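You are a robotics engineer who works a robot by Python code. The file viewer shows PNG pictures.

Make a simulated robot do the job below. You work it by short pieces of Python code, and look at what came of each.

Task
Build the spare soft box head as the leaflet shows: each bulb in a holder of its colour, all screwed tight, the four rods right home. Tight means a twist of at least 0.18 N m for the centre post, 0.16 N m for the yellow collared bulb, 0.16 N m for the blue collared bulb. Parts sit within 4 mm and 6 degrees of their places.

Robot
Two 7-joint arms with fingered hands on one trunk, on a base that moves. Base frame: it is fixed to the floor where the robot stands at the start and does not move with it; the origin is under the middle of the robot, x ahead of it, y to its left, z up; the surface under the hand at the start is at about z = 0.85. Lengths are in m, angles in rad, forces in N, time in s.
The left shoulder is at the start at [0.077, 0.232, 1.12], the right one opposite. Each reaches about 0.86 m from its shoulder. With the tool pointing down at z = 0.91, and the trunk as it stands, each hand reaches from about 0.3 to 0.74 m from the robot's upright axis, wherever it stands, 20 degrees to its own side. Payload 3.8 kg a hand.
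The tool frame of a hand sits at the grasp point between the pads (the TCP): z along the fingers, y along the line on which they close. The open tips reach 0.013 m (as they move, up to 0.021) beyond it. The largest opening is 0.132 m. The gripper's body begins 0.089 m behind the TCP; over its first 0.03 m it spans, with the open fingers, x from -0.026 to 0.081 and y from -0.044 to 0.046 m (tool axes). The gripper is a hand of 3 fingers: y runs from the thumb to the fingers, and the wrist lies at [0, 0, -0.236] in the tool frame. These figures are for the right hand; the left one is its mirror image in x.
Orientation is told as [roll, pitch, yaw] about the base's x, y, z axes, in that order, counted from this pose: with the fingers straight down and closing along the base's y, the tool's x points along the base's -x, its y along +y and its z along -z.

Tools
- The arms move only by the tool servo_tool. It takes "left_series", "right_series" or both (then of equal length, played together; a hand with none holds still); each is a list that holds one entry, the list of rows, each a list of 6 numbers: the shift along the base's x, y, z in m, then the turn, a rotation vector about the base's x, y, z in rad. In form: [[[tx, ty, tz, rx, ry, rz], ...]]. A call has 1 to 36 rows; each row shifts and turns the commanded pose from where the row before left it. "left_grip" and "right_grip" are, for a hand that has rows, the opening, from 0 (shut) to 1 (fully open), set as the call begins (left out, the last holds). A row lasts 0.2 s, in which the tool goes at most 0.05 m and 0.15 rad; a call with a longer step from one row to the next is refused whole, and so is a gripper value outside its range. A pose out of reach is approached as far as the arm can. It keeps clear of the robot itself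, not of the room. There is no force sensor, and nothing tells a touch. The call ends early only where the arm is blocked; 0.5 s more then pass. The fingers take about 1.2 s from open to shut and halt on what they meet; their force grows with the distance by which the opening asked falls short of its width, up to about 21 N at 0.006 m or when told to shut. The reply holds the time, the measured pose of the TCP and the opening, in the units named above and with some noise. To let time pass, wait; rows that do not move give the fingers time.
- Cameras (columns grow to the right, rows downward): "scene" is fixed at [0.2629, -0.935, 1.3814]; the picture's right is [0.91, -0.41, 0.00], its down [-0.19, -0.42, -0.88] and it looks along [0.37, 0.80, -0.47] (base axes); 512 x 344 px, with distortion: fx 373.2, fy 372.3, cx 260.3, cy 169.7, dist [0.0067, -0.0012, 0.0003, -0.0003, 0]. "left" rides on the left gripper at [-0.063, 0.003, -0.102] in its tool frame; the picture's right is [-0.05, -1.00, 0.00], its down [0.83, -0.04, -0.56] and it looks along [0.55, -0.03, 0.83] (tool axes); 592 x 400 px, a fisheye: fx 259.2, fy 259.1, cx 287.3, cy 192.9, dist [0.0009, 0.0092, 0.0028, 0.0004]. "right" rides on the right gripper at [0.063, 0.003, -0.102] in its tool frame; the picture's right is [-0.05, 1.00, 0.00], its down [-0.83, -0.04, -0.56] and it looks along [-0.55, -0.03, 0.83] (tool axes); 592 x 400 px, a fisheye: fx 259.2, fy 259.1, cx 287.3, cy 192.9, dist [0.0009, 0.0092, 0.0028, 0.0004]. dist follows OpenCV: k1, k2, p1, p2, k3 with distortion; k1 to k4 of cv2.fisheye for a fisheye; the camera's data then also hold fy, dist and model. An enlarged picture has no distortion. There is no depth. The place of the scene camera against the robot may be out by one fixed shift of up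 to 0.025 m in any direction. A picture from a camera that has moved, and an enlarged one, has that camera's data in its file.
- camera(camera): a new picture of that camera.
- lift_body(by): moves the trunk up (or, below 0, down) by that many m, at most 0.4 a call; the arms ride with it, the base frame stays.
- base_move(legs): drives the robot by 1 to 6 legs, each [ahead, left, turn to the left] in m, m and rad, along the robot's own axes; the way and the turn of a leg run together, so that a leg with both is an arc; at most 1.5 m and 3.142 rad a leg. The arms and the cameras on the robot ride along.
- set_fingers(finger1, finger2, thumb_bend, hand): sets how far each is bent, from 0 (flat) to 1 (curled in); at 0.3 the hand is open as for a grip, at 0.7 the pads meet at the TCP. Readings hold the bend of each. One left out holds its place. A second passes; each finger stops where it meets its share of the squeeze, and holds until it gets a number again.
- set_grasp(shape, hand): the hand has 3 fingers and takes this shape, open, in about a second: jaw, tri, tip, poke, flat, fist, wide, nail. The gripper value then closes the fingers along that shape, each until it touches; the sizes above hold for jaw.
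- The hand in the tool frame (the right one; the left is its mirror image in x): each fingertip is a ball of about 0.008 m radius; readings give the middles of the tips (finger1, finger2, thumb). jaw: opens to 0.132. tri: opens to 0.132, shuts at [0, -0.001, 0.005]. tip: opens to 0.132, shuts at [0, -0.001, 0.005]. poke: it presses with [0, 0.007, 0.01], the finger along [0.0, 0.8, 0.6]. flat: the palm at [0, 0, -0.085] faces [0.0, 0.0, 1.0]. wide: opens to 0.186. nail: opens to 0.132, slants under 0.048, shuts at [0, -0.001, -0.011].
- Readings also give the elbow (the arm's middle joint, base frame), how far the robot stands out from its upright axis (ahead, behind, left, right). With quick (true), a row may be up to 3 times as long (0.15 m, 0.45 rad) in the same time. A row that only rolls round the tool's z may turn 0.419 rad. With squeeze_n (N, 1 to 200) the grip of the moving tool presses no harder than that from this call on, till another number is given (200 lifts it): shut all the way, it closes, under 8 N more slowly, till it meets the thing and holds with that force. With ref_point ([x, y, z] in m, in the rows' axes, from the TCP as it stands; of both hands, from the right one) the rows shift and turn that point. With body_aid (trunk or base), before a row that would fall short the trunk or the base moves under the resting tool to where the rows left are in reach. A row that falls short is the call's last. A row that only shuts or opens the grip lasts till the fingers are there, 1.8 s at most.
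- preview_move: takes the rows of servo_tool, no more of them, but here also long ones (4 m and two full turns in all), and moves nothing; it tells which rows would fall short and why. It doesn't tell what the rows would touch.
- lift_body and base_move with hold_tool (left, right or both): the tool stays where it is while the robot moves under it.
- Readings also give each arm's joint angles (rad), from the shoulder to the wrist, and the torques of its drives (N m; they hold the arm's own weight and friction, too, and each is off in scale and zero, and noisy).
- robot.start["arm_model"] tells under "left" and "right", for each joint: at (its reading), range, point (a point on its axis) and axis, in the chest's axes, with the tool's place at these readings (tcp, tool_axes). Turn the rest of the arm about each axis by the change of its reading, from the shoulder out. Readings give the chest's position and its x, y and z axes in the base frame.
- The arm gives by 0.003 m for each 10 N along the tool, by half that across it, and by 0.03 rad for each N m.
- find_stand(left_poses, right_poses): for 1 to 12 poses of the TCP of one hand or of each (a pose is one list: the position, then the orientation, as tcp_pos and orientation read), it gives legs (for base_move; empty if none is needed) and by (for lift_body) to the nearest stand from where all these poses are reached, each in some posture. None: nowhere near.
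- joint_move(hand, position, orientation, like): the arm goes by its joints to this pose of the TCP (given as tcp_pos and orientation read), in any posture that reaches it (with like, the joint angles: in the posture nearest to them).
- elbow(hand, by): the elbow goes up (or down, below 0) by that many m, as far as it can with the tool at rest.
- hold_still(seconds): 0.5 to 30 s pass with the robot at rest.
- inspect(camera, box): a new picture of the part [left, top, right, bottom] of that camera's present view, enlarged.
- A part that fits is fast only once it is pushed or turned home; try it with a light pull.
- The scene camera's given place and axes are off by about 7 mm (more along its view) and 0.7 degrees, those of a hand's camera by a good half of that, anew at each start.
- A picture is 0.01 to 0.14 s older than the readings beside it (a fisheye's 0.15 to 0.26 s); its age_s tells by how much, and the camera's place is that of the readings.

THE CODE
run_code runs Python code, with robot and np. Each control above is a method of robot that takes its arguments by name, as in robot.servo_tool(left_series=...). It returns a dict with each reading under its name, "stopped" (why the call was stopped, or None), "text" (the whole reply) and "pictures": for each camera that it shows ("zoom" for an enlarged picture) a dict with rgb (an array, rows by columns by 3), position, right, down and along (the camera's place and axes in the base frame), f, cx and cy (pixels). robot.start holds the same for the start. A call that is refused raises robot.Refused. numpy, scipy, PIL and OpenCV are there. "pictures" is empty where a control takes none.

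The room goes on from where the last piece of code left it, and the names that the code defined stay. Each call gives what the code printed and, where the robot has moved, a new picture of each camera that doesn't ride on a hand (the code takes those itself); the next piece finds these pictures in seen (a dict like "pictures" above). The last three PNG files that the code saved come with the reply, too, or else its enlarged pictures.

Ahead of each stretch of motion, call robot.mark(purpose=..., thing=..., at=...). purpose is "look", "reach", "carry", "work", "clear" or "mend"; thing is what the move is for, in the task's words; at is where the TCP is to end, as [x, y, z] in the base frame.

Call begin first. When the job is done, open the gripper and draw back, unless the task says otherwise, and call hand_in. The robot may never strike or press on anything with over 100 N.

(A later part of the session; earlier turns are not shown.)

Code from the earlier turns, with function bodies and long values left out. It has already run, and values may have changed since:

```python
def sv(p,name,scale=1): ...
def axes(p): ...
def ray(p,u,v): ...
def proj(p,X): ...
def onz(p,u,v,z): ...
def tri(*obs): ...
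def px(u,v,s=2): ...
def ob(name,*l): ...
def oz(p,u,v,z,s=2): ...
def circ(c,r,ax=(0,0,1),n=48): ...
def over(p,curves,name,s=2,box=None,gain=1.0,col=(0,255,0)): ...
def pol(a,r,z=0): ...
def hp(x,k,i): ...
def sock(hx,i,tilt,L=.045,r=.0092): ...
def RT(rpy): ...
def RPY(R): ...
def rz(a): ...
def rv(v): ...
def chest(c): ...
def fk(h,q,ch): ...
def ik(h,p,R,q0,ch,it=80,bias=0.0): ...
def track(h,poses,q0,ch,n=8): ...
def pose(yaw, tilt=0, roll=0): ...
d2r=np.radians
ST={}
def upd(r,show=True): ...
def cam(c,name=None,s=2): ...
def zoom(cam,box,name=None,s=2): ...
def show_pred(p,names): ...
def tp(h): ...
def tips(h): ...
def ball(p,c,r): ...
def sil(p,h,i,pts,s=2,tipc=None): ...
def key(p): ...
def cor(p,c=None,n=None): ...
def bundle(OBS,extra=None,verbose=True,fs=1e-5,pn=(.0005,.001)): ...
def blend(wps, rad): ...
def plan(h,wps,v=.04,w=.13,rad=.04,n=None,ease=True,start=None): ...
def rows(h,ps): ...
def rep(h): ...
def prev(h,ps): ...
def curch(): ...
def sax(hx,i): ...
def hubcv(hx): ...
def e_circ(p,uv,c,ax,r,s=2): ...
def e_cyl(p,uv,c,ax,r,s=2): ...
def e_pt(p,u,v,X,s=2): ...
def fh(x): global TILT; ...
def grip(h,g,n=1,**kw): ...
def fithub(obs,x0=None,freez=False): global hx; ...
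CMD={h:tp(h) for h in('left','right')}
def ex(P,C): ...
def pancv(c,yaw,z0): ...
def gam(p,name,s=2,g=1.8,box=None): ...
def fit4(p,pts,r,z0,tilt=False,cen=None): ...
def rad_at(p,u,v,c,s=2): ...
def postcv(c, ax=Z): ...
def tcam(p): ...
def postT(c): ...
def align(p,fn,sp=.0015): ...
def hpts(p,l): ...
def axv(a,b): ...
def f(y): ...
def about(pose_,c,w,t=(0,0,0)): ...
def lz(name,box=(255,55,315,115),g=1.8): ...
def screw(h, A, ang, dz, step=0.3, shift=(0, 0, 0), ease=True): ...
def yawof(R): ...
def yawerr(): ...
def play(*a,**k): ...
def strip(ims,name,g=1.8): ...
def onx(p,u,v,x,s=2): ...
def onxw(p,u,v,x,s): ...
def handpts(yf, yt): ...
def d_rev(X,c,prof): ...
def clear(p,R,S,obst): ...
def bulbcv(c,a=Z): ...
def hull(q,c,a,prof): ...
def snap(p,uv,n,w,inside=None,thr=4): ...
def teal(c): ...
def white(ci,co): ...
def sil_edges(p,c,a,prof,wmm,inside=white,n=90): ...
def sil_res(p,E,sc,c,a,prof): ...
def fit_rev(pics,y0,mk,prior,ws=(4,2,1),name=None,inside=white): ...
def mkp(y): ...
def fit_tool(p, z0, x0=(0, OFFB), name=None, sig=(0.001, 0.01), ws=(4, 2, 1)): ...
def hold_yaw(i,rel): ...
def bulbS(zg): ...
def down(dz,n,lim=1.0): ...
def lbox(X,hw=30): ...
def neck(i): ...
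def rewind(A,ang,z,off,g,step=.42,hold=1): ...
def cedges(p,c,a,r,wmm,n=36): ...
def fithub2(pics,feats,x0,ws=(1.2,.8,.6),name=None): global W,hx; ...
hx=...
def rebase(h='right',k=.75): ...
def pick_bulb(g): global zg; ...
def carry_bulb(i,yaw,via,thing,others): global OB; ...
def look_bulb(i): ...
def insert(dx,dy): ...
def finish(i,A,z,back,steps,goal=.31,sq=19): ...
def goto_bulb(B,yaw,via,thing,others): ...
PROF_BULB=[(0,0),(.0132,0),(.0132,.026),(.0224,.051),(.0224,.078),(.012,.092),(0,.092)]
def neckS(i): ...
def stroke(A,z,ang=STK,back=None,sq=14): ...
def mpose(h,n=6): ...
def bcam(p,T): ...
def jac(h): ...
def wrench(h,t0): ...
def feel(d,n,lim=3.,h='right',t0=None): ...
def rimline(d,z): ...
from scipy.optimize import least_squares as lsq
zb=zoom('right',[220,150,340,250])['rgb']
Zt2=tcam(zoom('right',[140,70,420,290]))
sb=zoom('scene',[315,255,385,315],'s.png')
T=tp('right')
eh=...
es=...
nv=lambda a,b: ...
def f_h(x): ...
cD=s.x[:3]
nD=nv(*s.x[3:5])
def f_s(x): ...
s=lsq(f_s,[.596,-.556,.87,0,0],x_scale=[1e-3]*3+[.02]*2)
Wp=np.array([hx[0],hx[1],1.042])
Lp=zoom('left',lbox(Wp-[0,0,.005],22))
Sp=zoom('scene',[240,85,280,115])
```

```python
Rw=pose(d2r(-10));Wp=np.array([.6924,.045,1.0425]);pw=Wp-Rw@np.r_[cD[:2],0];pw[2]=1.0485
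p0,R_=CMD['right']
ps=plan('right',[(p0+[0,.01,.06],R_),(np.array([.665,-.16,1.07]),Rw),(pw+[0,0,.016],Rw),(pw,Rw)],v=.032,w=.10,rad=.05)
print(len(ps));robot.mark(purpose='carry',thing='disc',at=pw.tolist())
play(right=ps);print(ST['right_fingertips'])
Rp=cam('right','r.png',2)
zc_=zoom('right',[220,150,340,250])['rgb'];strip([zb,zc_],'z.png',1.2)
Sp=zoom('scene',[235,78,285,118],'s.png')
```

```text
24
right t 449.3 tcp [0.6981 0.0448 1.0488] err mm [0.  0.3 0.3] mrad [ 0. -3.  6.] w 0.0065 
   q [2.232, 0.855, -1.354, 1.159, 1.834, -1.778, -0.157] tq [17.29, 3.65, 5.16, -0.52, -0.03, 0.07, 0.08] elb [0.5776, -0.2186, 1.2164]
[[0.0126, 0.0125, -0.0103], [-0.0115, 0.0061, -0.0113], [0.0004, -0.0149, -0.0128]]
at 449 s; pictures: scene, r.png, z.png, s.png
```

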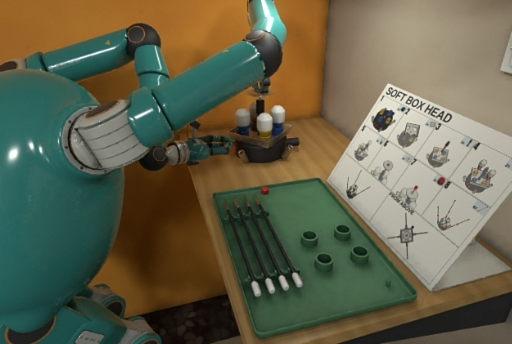

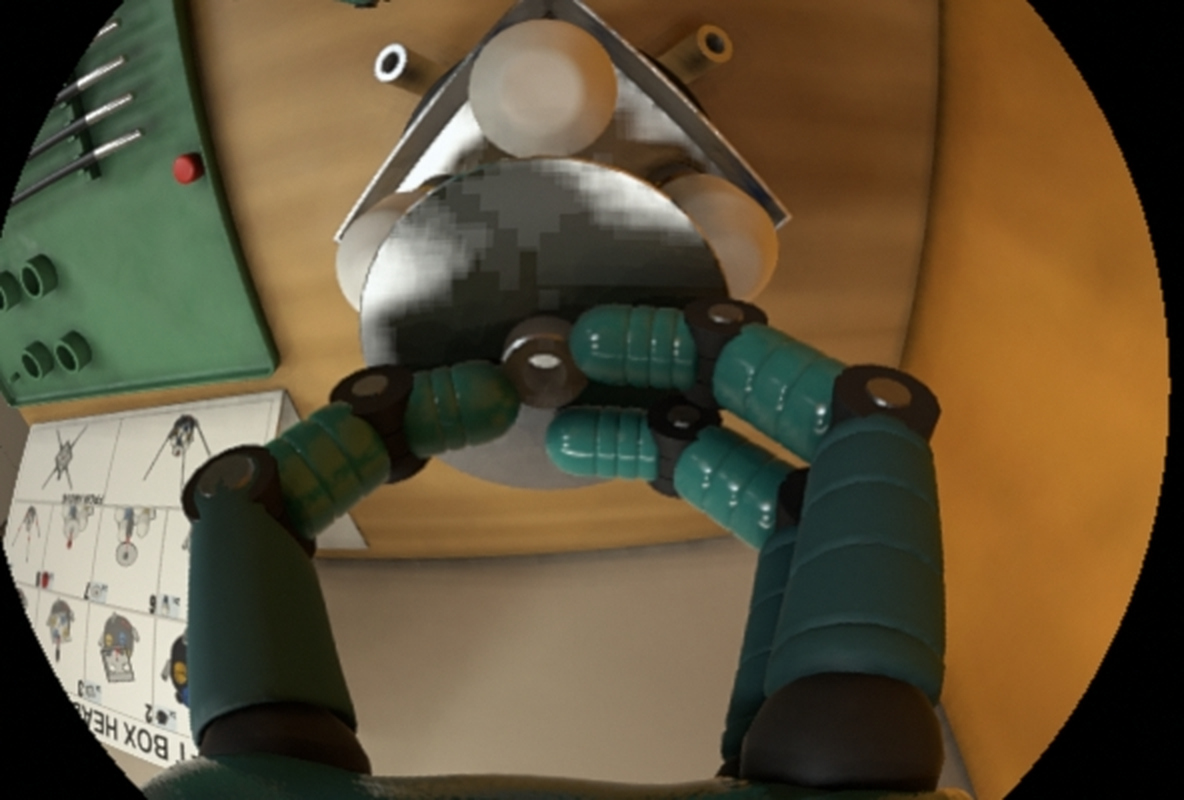

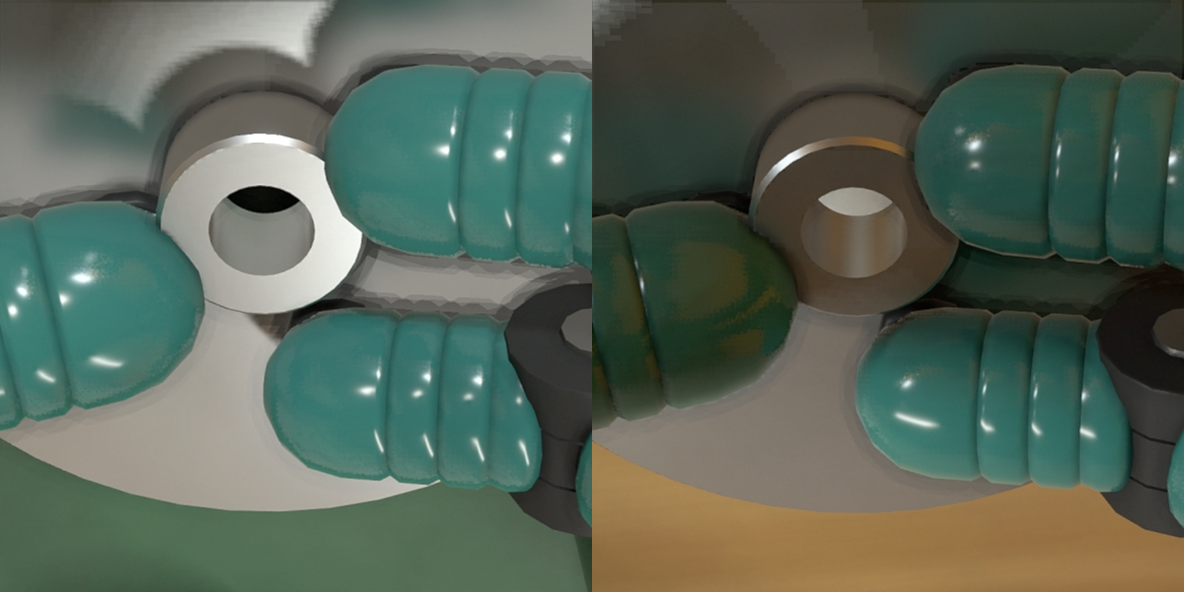

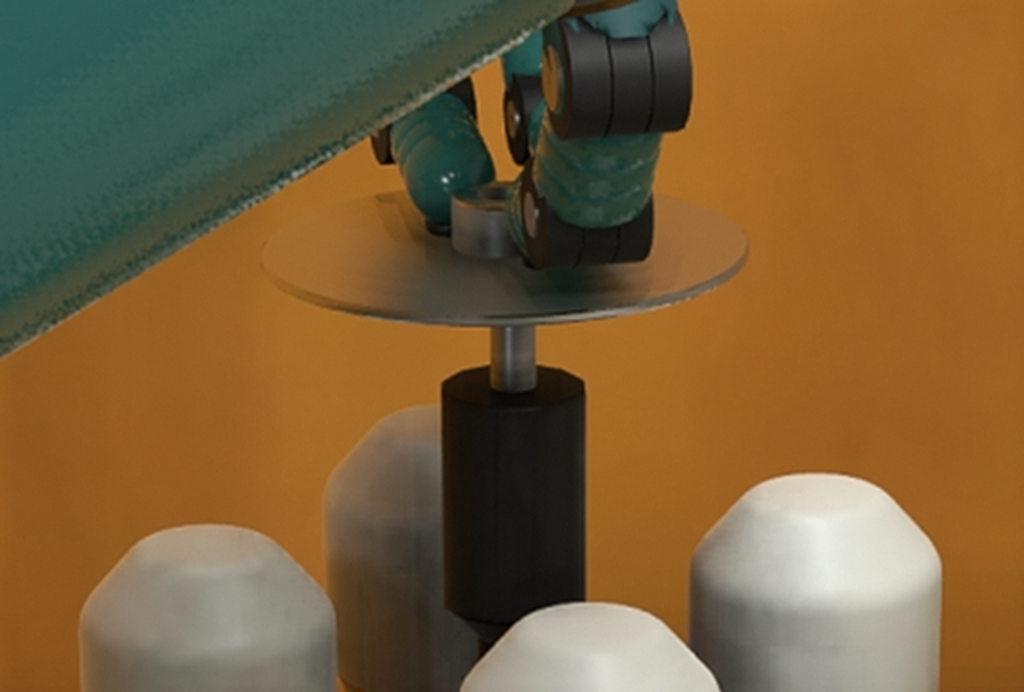

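```python
T=tp('right')
Zh=bcam(zoom('right',[150,0,410,260]),T)
cur=[circ(hp(hx,'M',i),.0097,sax(hx,i)) for i in range(4)]+[circ(np.r_[hp(hx,'H',i)[:2],.985],.0195) for i in range(4)]+[circ(T[0]+T[1]@cD,.0419,T[1]@nD)]
over(Zh,cur,'z.png',2,gain=1.5)
Zh2=bcam(zoom('right',[180,0,380,90]),T);over(Zh2,cur,'z2.png',2,gain=1.5)
over(Sp,[circ(T[0]+T[1]@cD,.0419,T[1]@nD),circ(Wp,.004),circ(Wp-[0,0,.0155],.0128)],'s.png',2,gain=1.5);print(PROF_BULB)
```

```text
[(0, 0), (0.0132, 0), (0.0132, 0.026), (0.0224, 0.051), (0.0224, 0.078), (0.012, 0.092), (0, 0.092)]
at 449 s; pictures: z.png, z2.png, s.png
```

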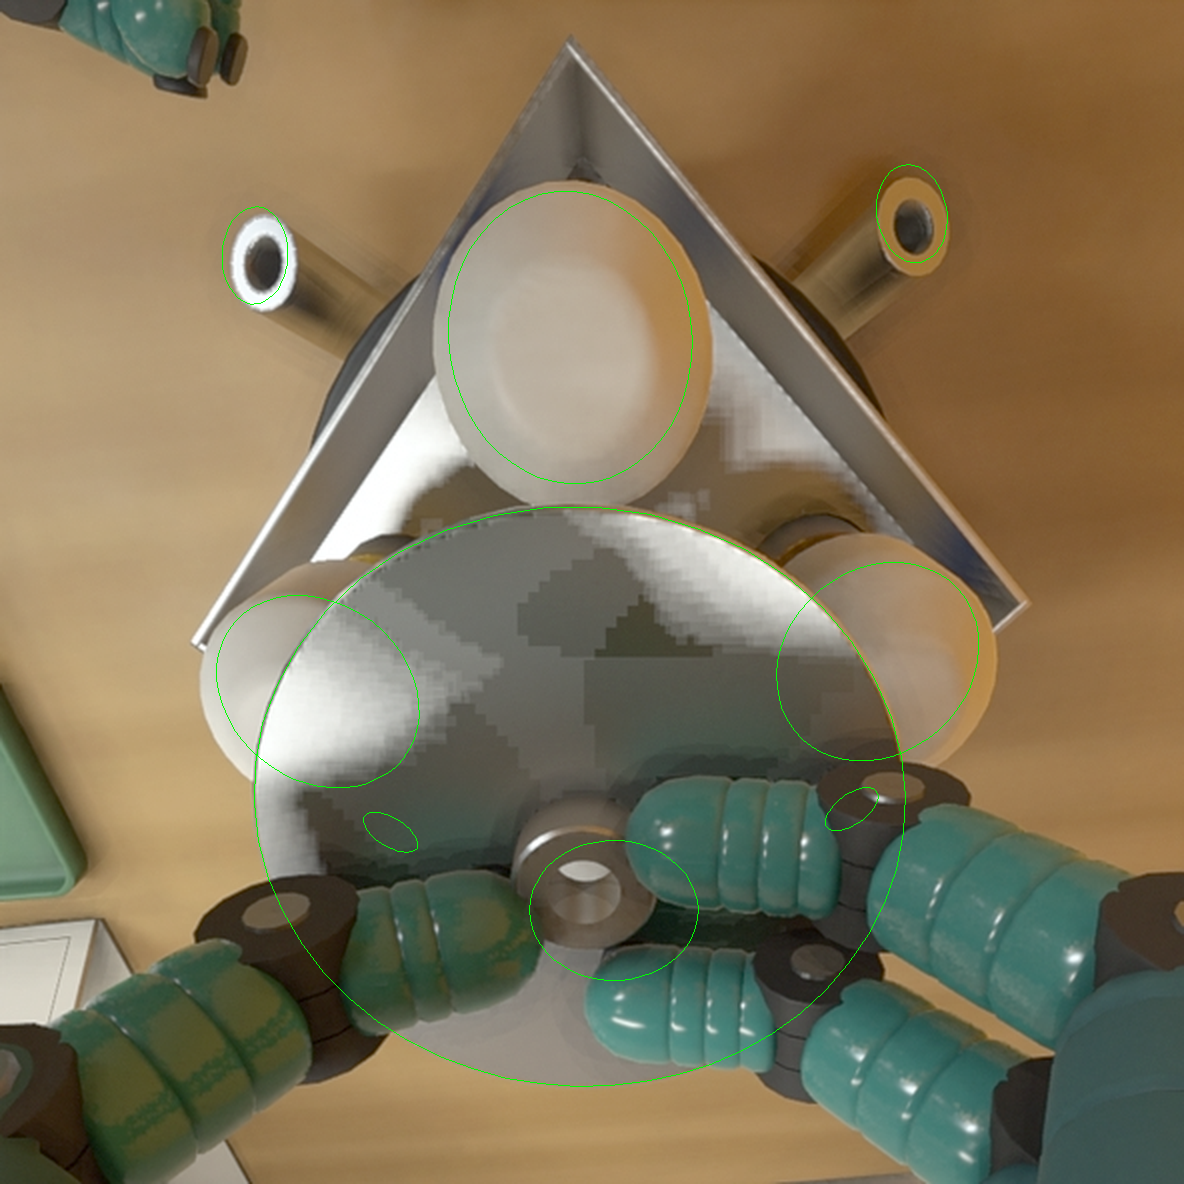

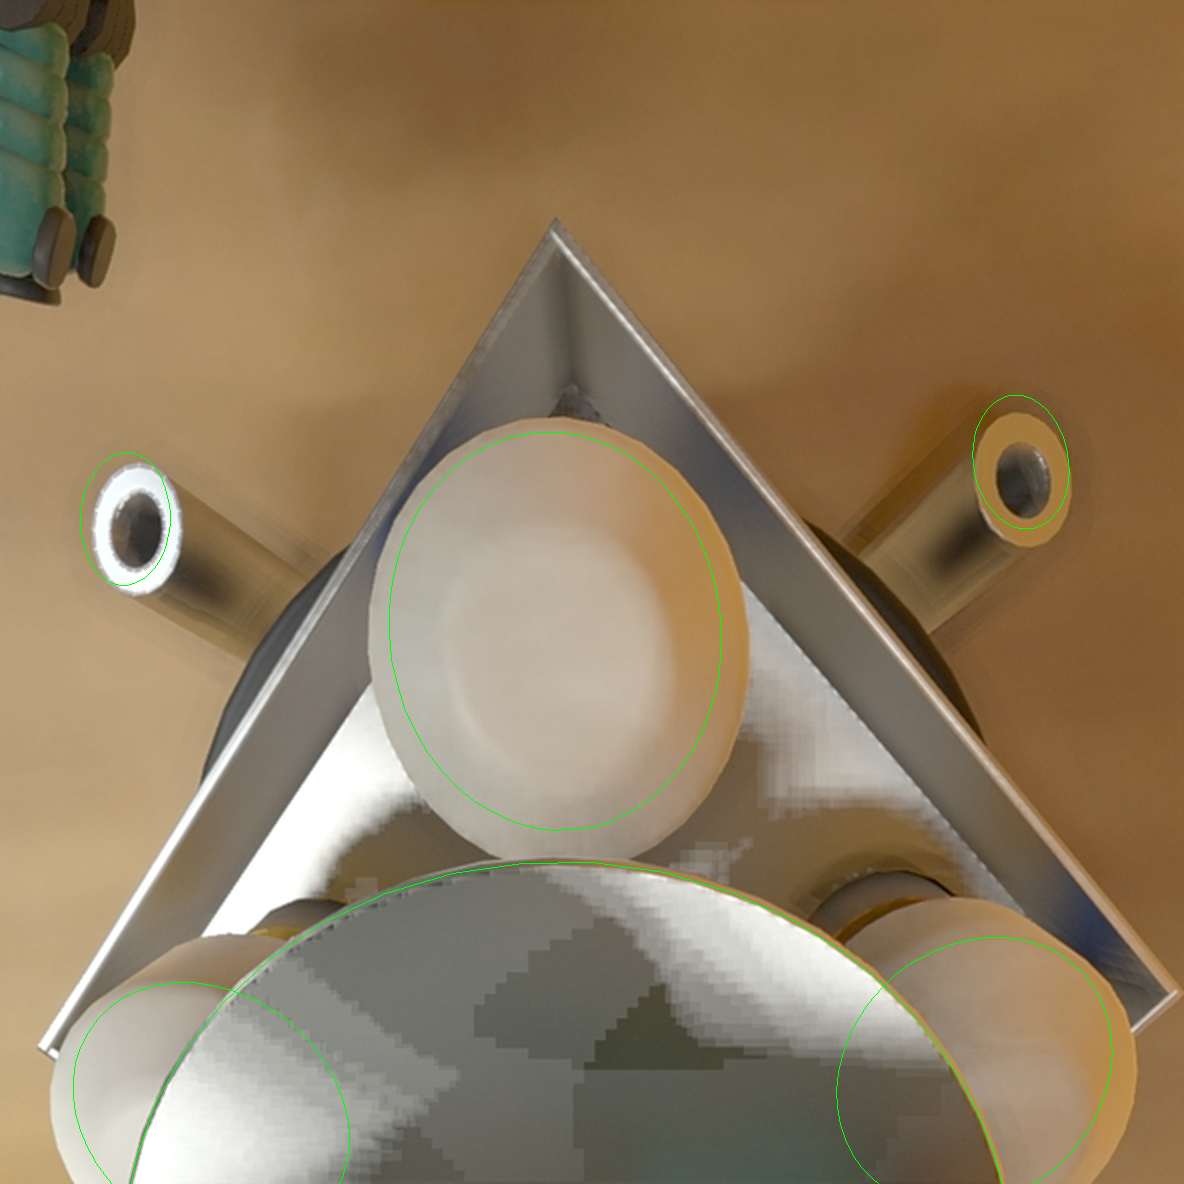

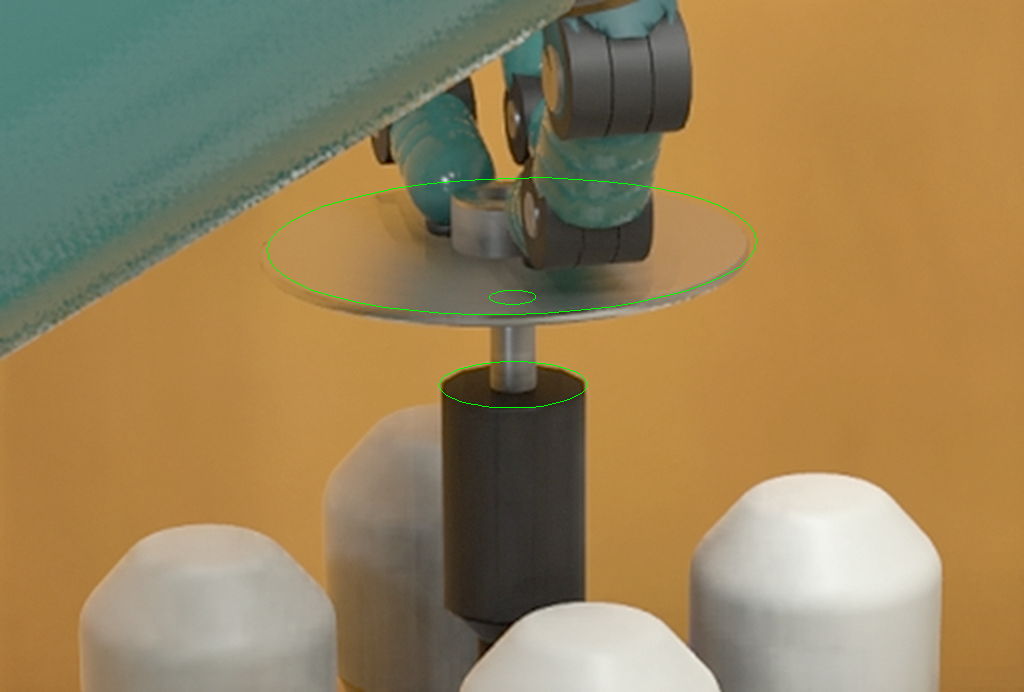

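```python
p0,R_=CMD['right'];q=p0+[.0015,0,0]
play(right=plan('right',[(q-[0,0,.004],R_)],v=.004),show=False);t0=np.array(ST['right_joint torques'])
Sp=zoom('scene',[235,78,285,118],'s0.png')
play(right=plan('right',[(q-[0,0,.0105],R_)],v=.004));print(wrench('right',t0)[:3])
zd=zoom('right',[220,150,340,250])['rgb'];strip([zc_,zd],'z.png',1.5)
Sp=zoom('scene',[235,78,285,118],'s.png')
```

```text
right t 451.4 tcp [0.6986 0.046  1.0386] err mm [-1.   1.5  0.6] mrad [-1. -3.  6.] w 0.0065 
   q [2.213, 0.857, -1.354, 1.173, 1.824, -1.765, -0.154] tq [17.26, 3.15, 5.29, -0.39, -0.01, 0.59, 0.1] elb [0.579, -0.2216, 1.2065]
[-0.6839 -2.2191  0.9591]
at 451 s; pictures: scene, s0.png, z.png, s.png
```

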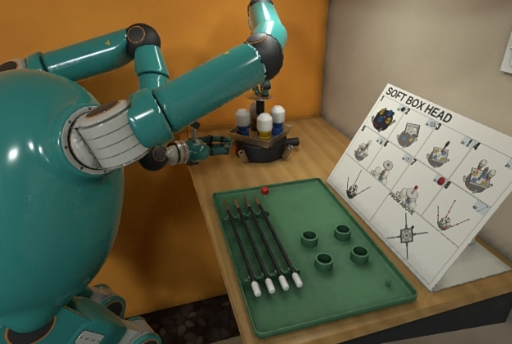

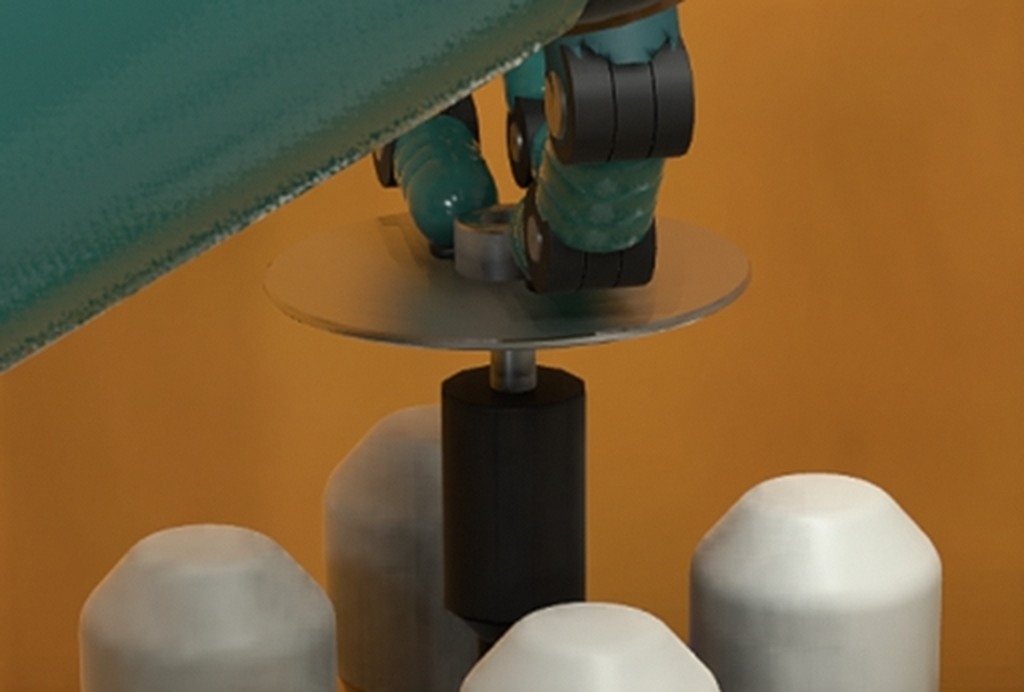

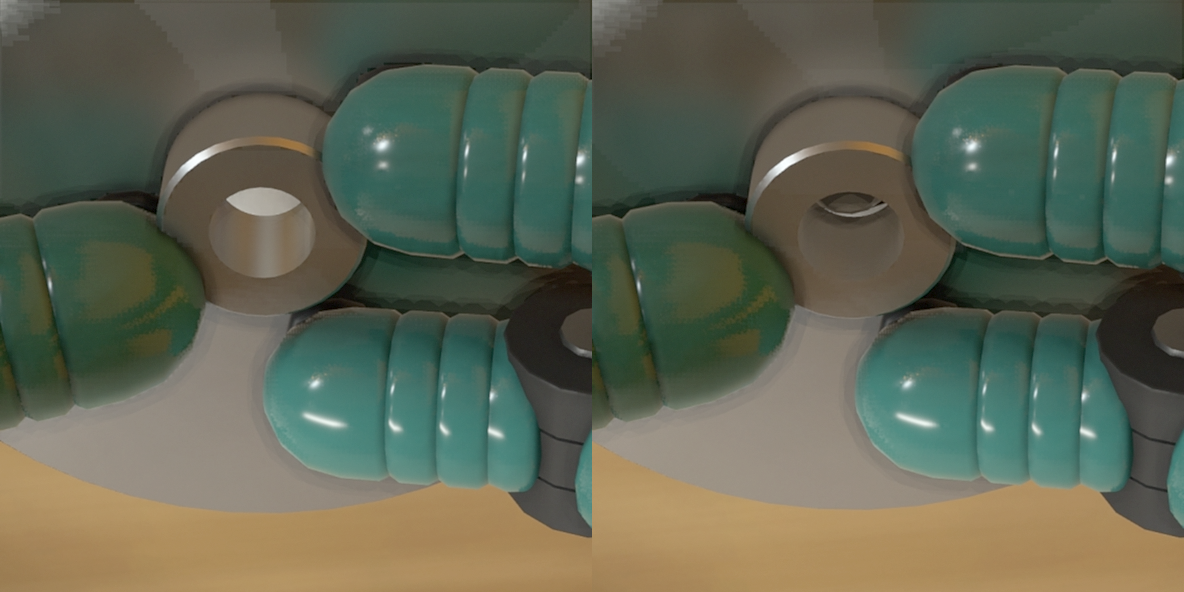

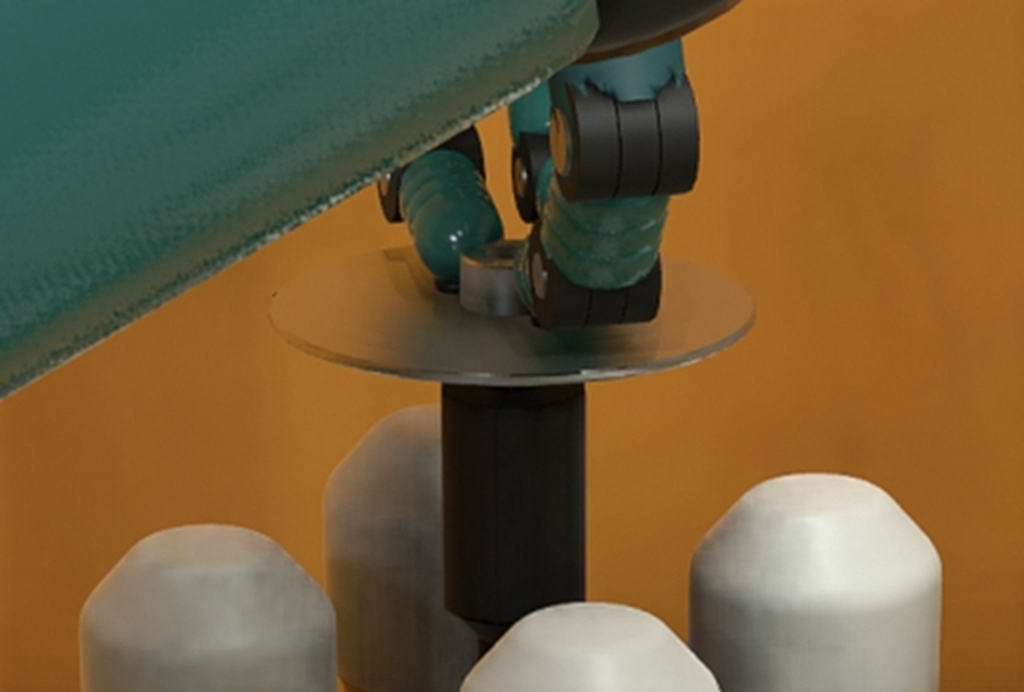

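```python
p0,R_=CMD['right']
play(right=plan('right',[(p0+[0,-.0005,-.010],R_)],v=.004));print(wrench('right',t0)[:3])
feel([0,0,-.001],4,lim=2.0,t0=t0)
zd=zoom('right',[220,150,340,250])['rgb'];strip([zd],'z.png',1.5)
Sp=zoom('scene',[235,78,285,118],'s.png')
```

```text
right t 452.6 tcp [0.6987 0.0455 1.0282] err mm [-0.9  1.5  0.2] mrad [ 0. -5.  6.] w 0.0065 
   q [2.196, 0.862, -1.354, 1.192, 1.817, -1.747, -0.145] tq [17.17, 3.17, 5.44, -0.47, 0.05, 0.36, 0.08] elb [0.5794, -0.2207, 1.2056]
[-0.1555 -1.512   0.7744]
cmd [0.6996 0.044  1.027 ] meas [0.6987 0.0452 1.0274] err [-0.8  1.2  0.4] F [-0.1 -0.6  0.6] along -0.6
cmd [0.6996 0.044  1.026 ] meas [0.6989 0.0457 1.0272] err [-0.7  1.7  1.2] F [ 0.1 -0.2  0.2] along -0.2
cmd [0.6996 0.044  1.025 ] meas [0.6988 0.0456 1.0269] err [-0.7  1.6  1.9] F [ 0.2 -0.2  2.1] along -2.1
at 454 s; pictures: scene, z.png, s.png
```

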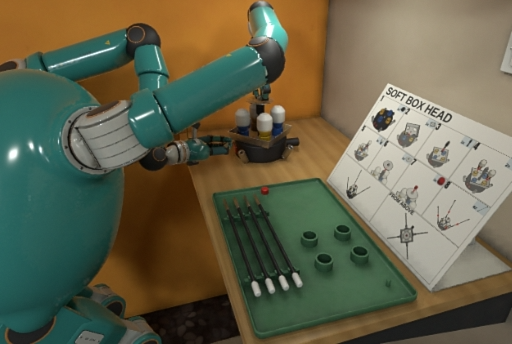

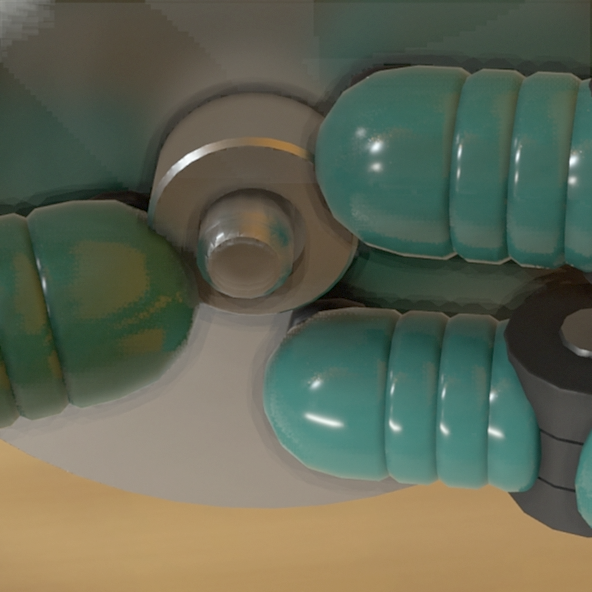

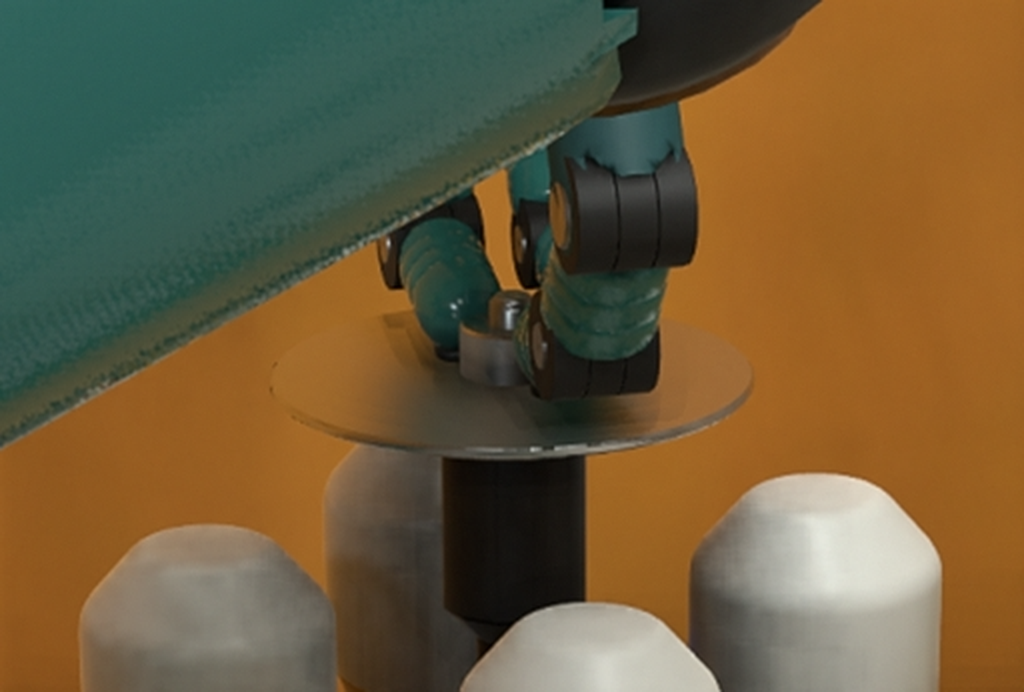

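```python
Sc=zoom('scene',[245,178,285,205]);C0=np.array([.6032,-.1851,.8671])
over(Sc,[circ(C0,.0095),circ(C0-[0,0,.012],.0095)],'s.png',2,gain=1.3)
Rp=cam('right');uv=proj(cor(Rp),[C0])[0];print(uv)
Zc=bcam(zoom('right',[uv[0]-22,uv[1]-22,uv[0]+22,uv[1]+22]),tp('right'));over(Zc,[circ(C0,.0095),circ(C0-[0,0,.012],.0095)],'z.png',2,gain=1.3)
lf=zoom('scene',[422,170,452,192],'l.png')
```

```text
[77.5164 88.3847]
at 454 s; pictures: s.png, z.png, l.png
```

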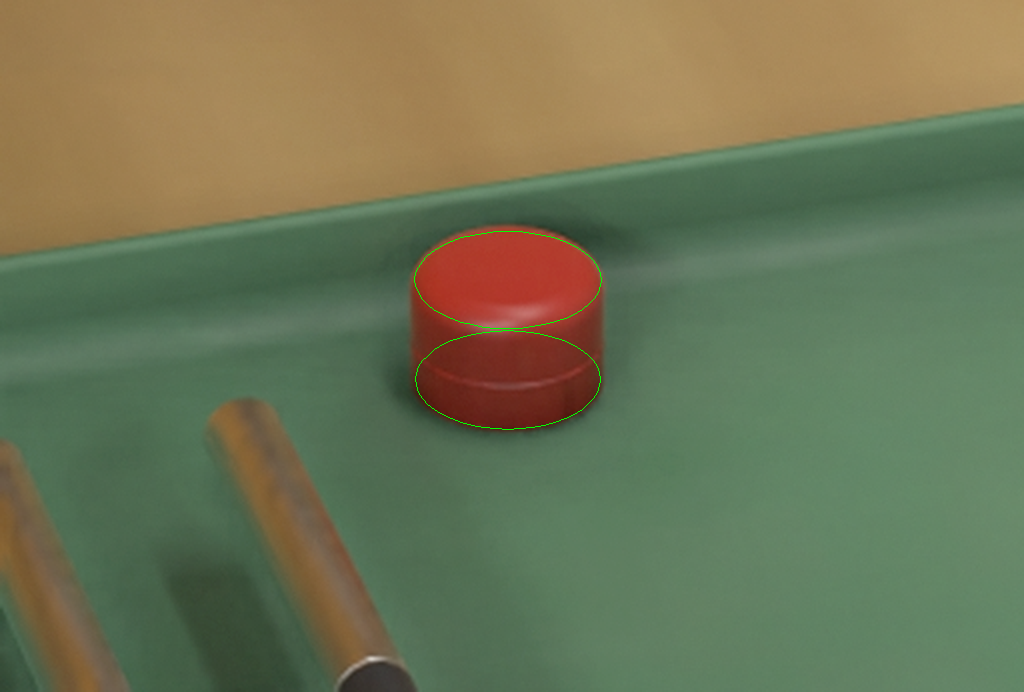

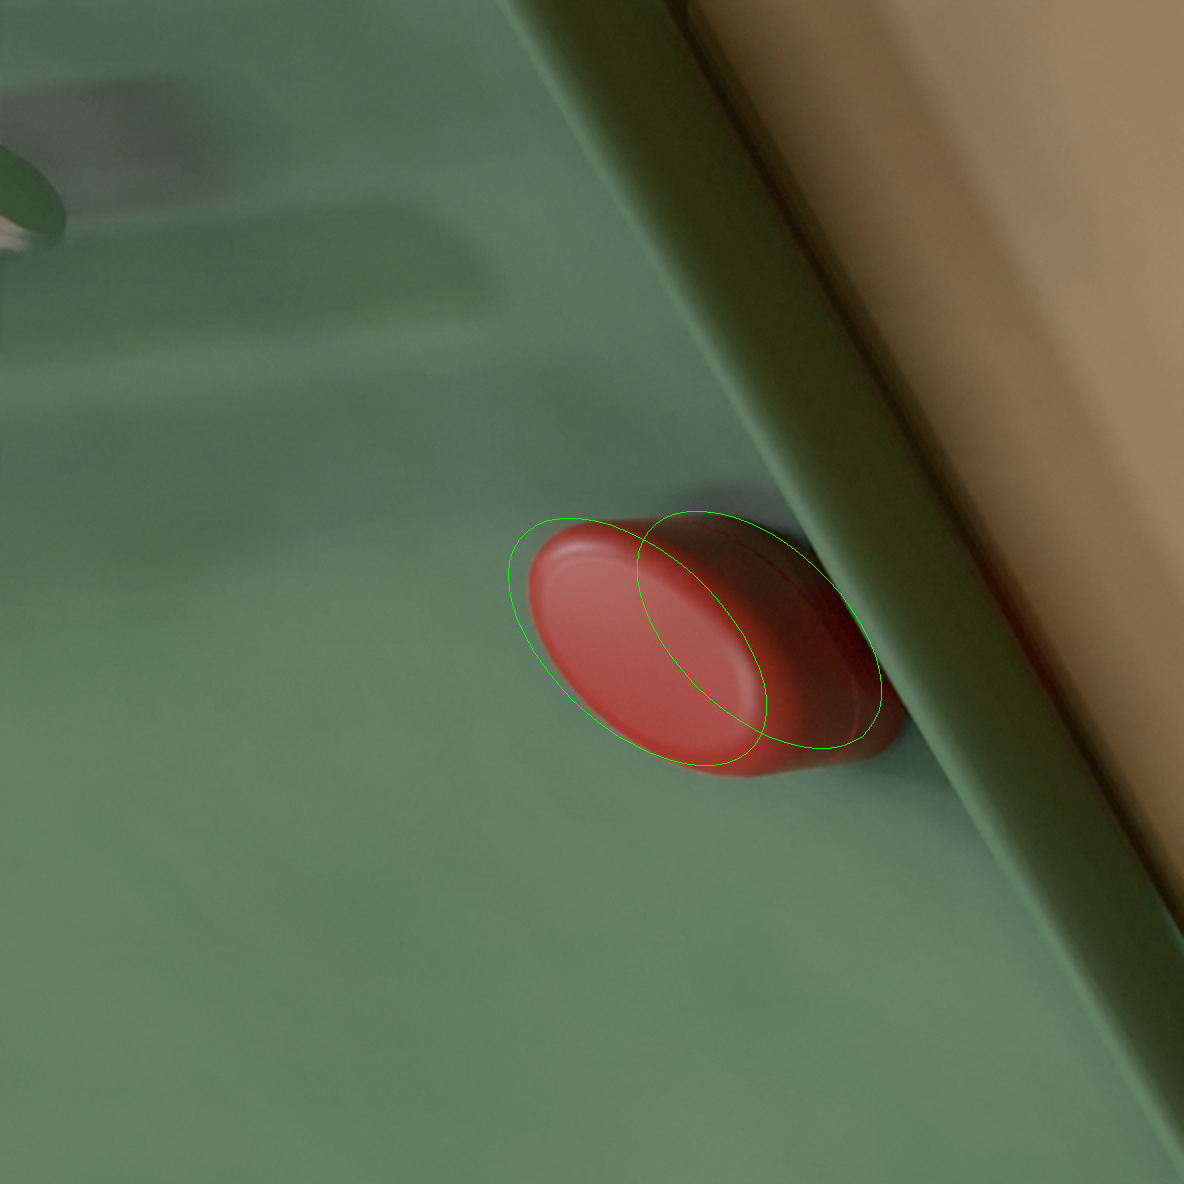

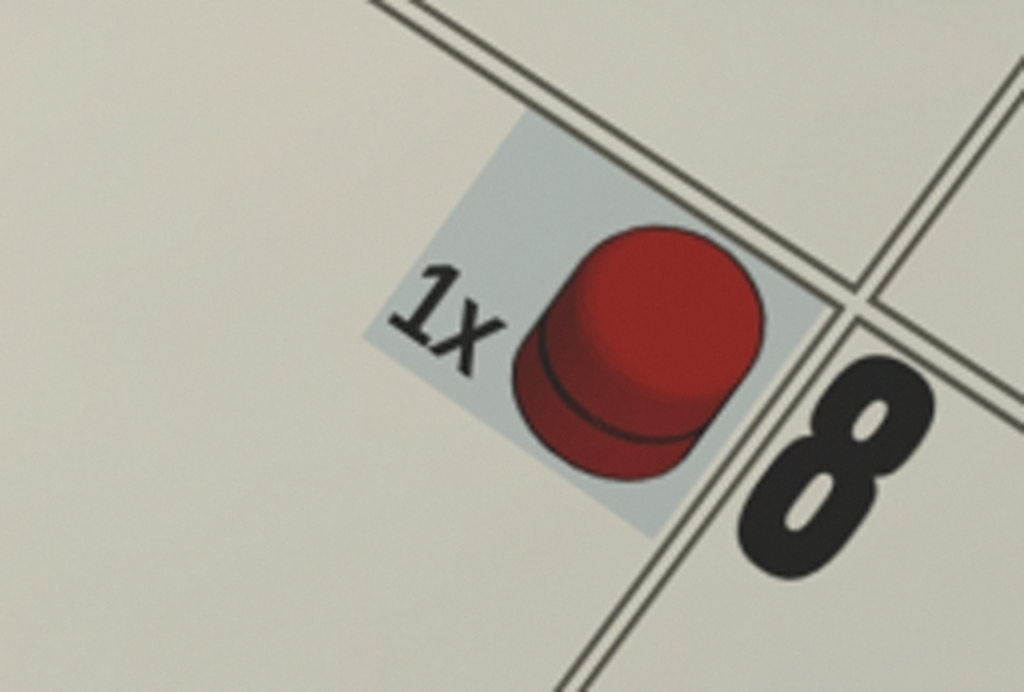

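```python
p0,R_=CMD['right'];Rc=pose(d2r(-102));C0=np.array([.6034,-.1845,.867])
pa=C0-Rc@[.003,.002,0];pa[2]=.893
robot.mark(purpose='clear',thing='disc',at=(p0+[0,0,.03]).tolist())
play(right=[(p0+[0,0,.0008],R_),(p0+[0,0,.0015],R_)],right_grip=.22,show=False)
ps=plan('right',[(p0+[0,0,.035],R_),(np.array([.655,-.13,1.055]),pose(d2r(-55))),(pa+[0,0,.04],Rc),(pa,Rc)],v=.04,w=.14,rad=.03)
robot.mark(purpose='reach',thing='red cap',at=[pa[0],pa[1],.853])
play(right=ps,right_grip=.235);T=tp('right')
Zc=bcam(zoom('right',[170,70,400,260]),T);sv(Zc,'z.png',2)
Sc=zoom('scene',[235,160,295,205],'s.png');Sd=zoom('scene',[235,78,285,118],'d.png',1)
```

```text
right t 459.8 tcp [ 0.6014 -0.1849  0.8946] err mm [0.6 2.1 1.6] mrad [-2. -2.  4.] w 0.031 
   q [1.93, 1.649, -1.506, 2.194, 1.735, -1.372, 1.574] tq [9.44, 3.0, 5.13, -0.2, -0.06, 0.08, 0.01] elb [0.5154, -0.4655, 1.186]
at 460 s; pictures: scene, z.png, s.png, d.png
```

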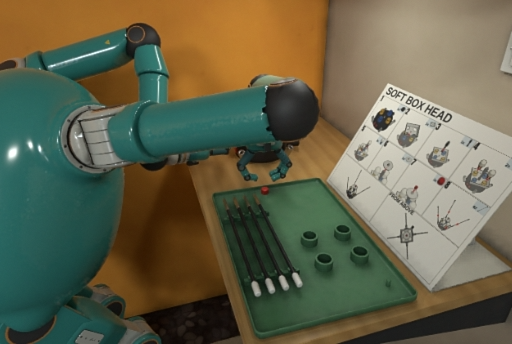

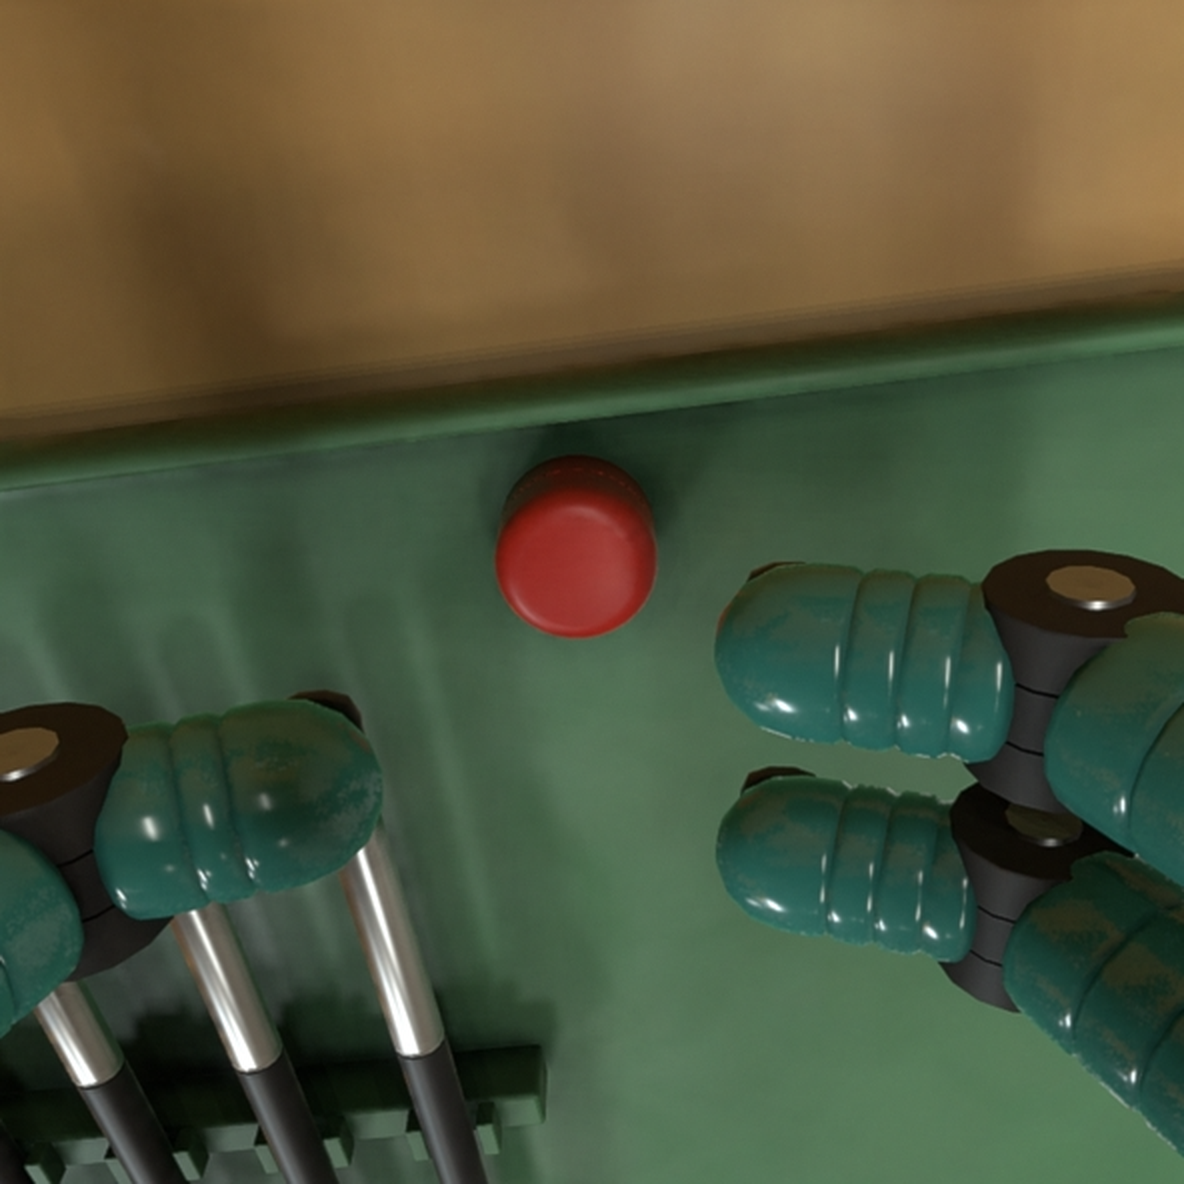

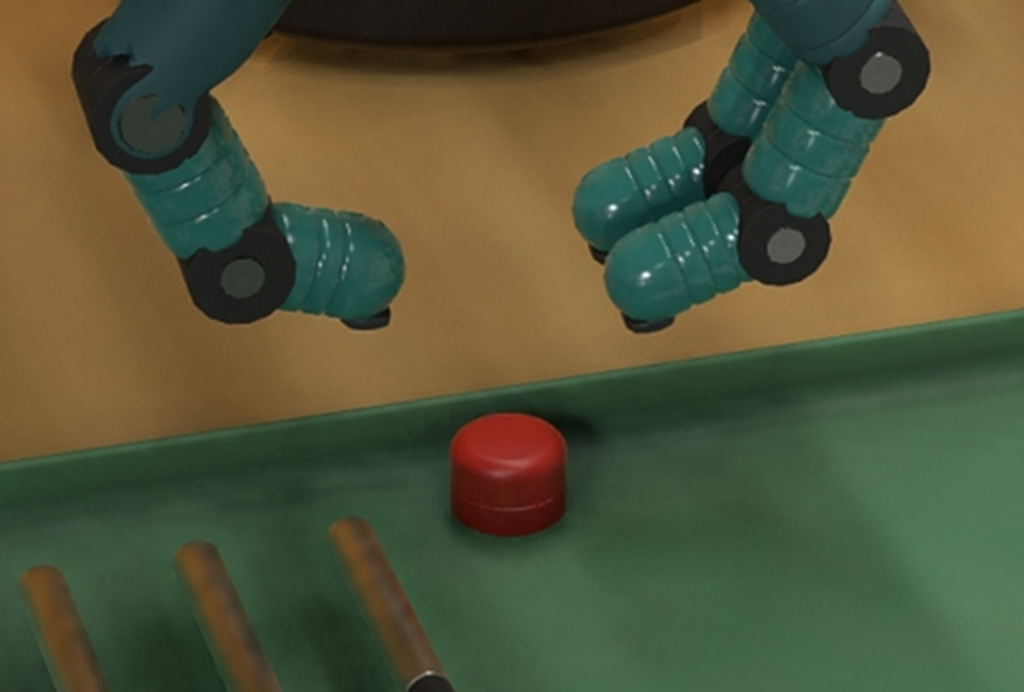

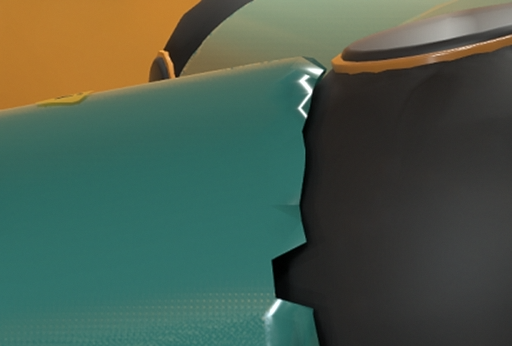

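```python
X,res=tri((cor(Zc),*px(576,564)),(cor(Sc),*px(509,445)));print(X,res,(X-T[0])@T[1])
for u,v in[(0,490),(576,423),(1184,347)]:
    Y=oz(Zc,u,v,X[2]-.001);print('rim',Y,(Y-T[0])@T[1])
for u,v in[(0,465),(1024,312)]:
    Y=oz(Sc,u,v,X[2]);print('rim s',Y,(Y-T[0])@T[1])
print(T[0],CMD['right'][0])
```

```text
[ 0.6041 -0.1831  0.8657] [0.0001, 0.0001] [0.0024 0.0022 0.0289]
rim [ 0.5407 -0.1562  0.8647] [ 0.0158 -0.0653  0.0298]
rim [ 0.6089 -0.1665  0.8647] [0.0196 0.0035 0.0299]
rim [ 0.677  -0.1762  0.8647] [0.024  0.0722 0.03  ]
rim s [ 0.5226 -0.1531  0.8657] [ 0.0151 -0.0837  0.0288]
rim s [ 0.7059 -0.1798  0.8657] [0.0264 0.1012 0.0291]
[ 0.6014 -0.1849  0.8946] [ 0.6008 -0.187   0.893 ]
at 460 s; pictures: none, as the robot has not moved
```

```python
p0,R_=CMD['right'];pg=p0+R_@[-.0018,.0008,.0415]
play(right=plan('right',[(pg+[0,0,.015],R_),(pg,R_)],v=.014,rad=.008));t0=np.array(ST['right_joint torques'])
Zt=tcam(zoom('right',[220,140,350,250]));over(Zt,[circ([.0042,.0014,-.0126],.01),circ([.0042,.0014,-.0003],.01)],'z.png',2)
Sc=zoom('scene',[240,172,290,205],'s.png')
```

```text
right t 461.3 tcp [ 0.601  -0.1881  0.8505] err mm [-0.2  0.8 -1. ] mrad [-3. -4.  4.] w 0.031 
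   q [1.84, 1.621, -1.539, 2.197, 1.639, -1.281, 1.597] tq [9.48, 3.06, 4.98, 0.19, -0.04, 0.05, 0.11] elb [0.5221, -0.4657, 1.1704]
at 461 s; pictures: scene, z.png, s.png
```

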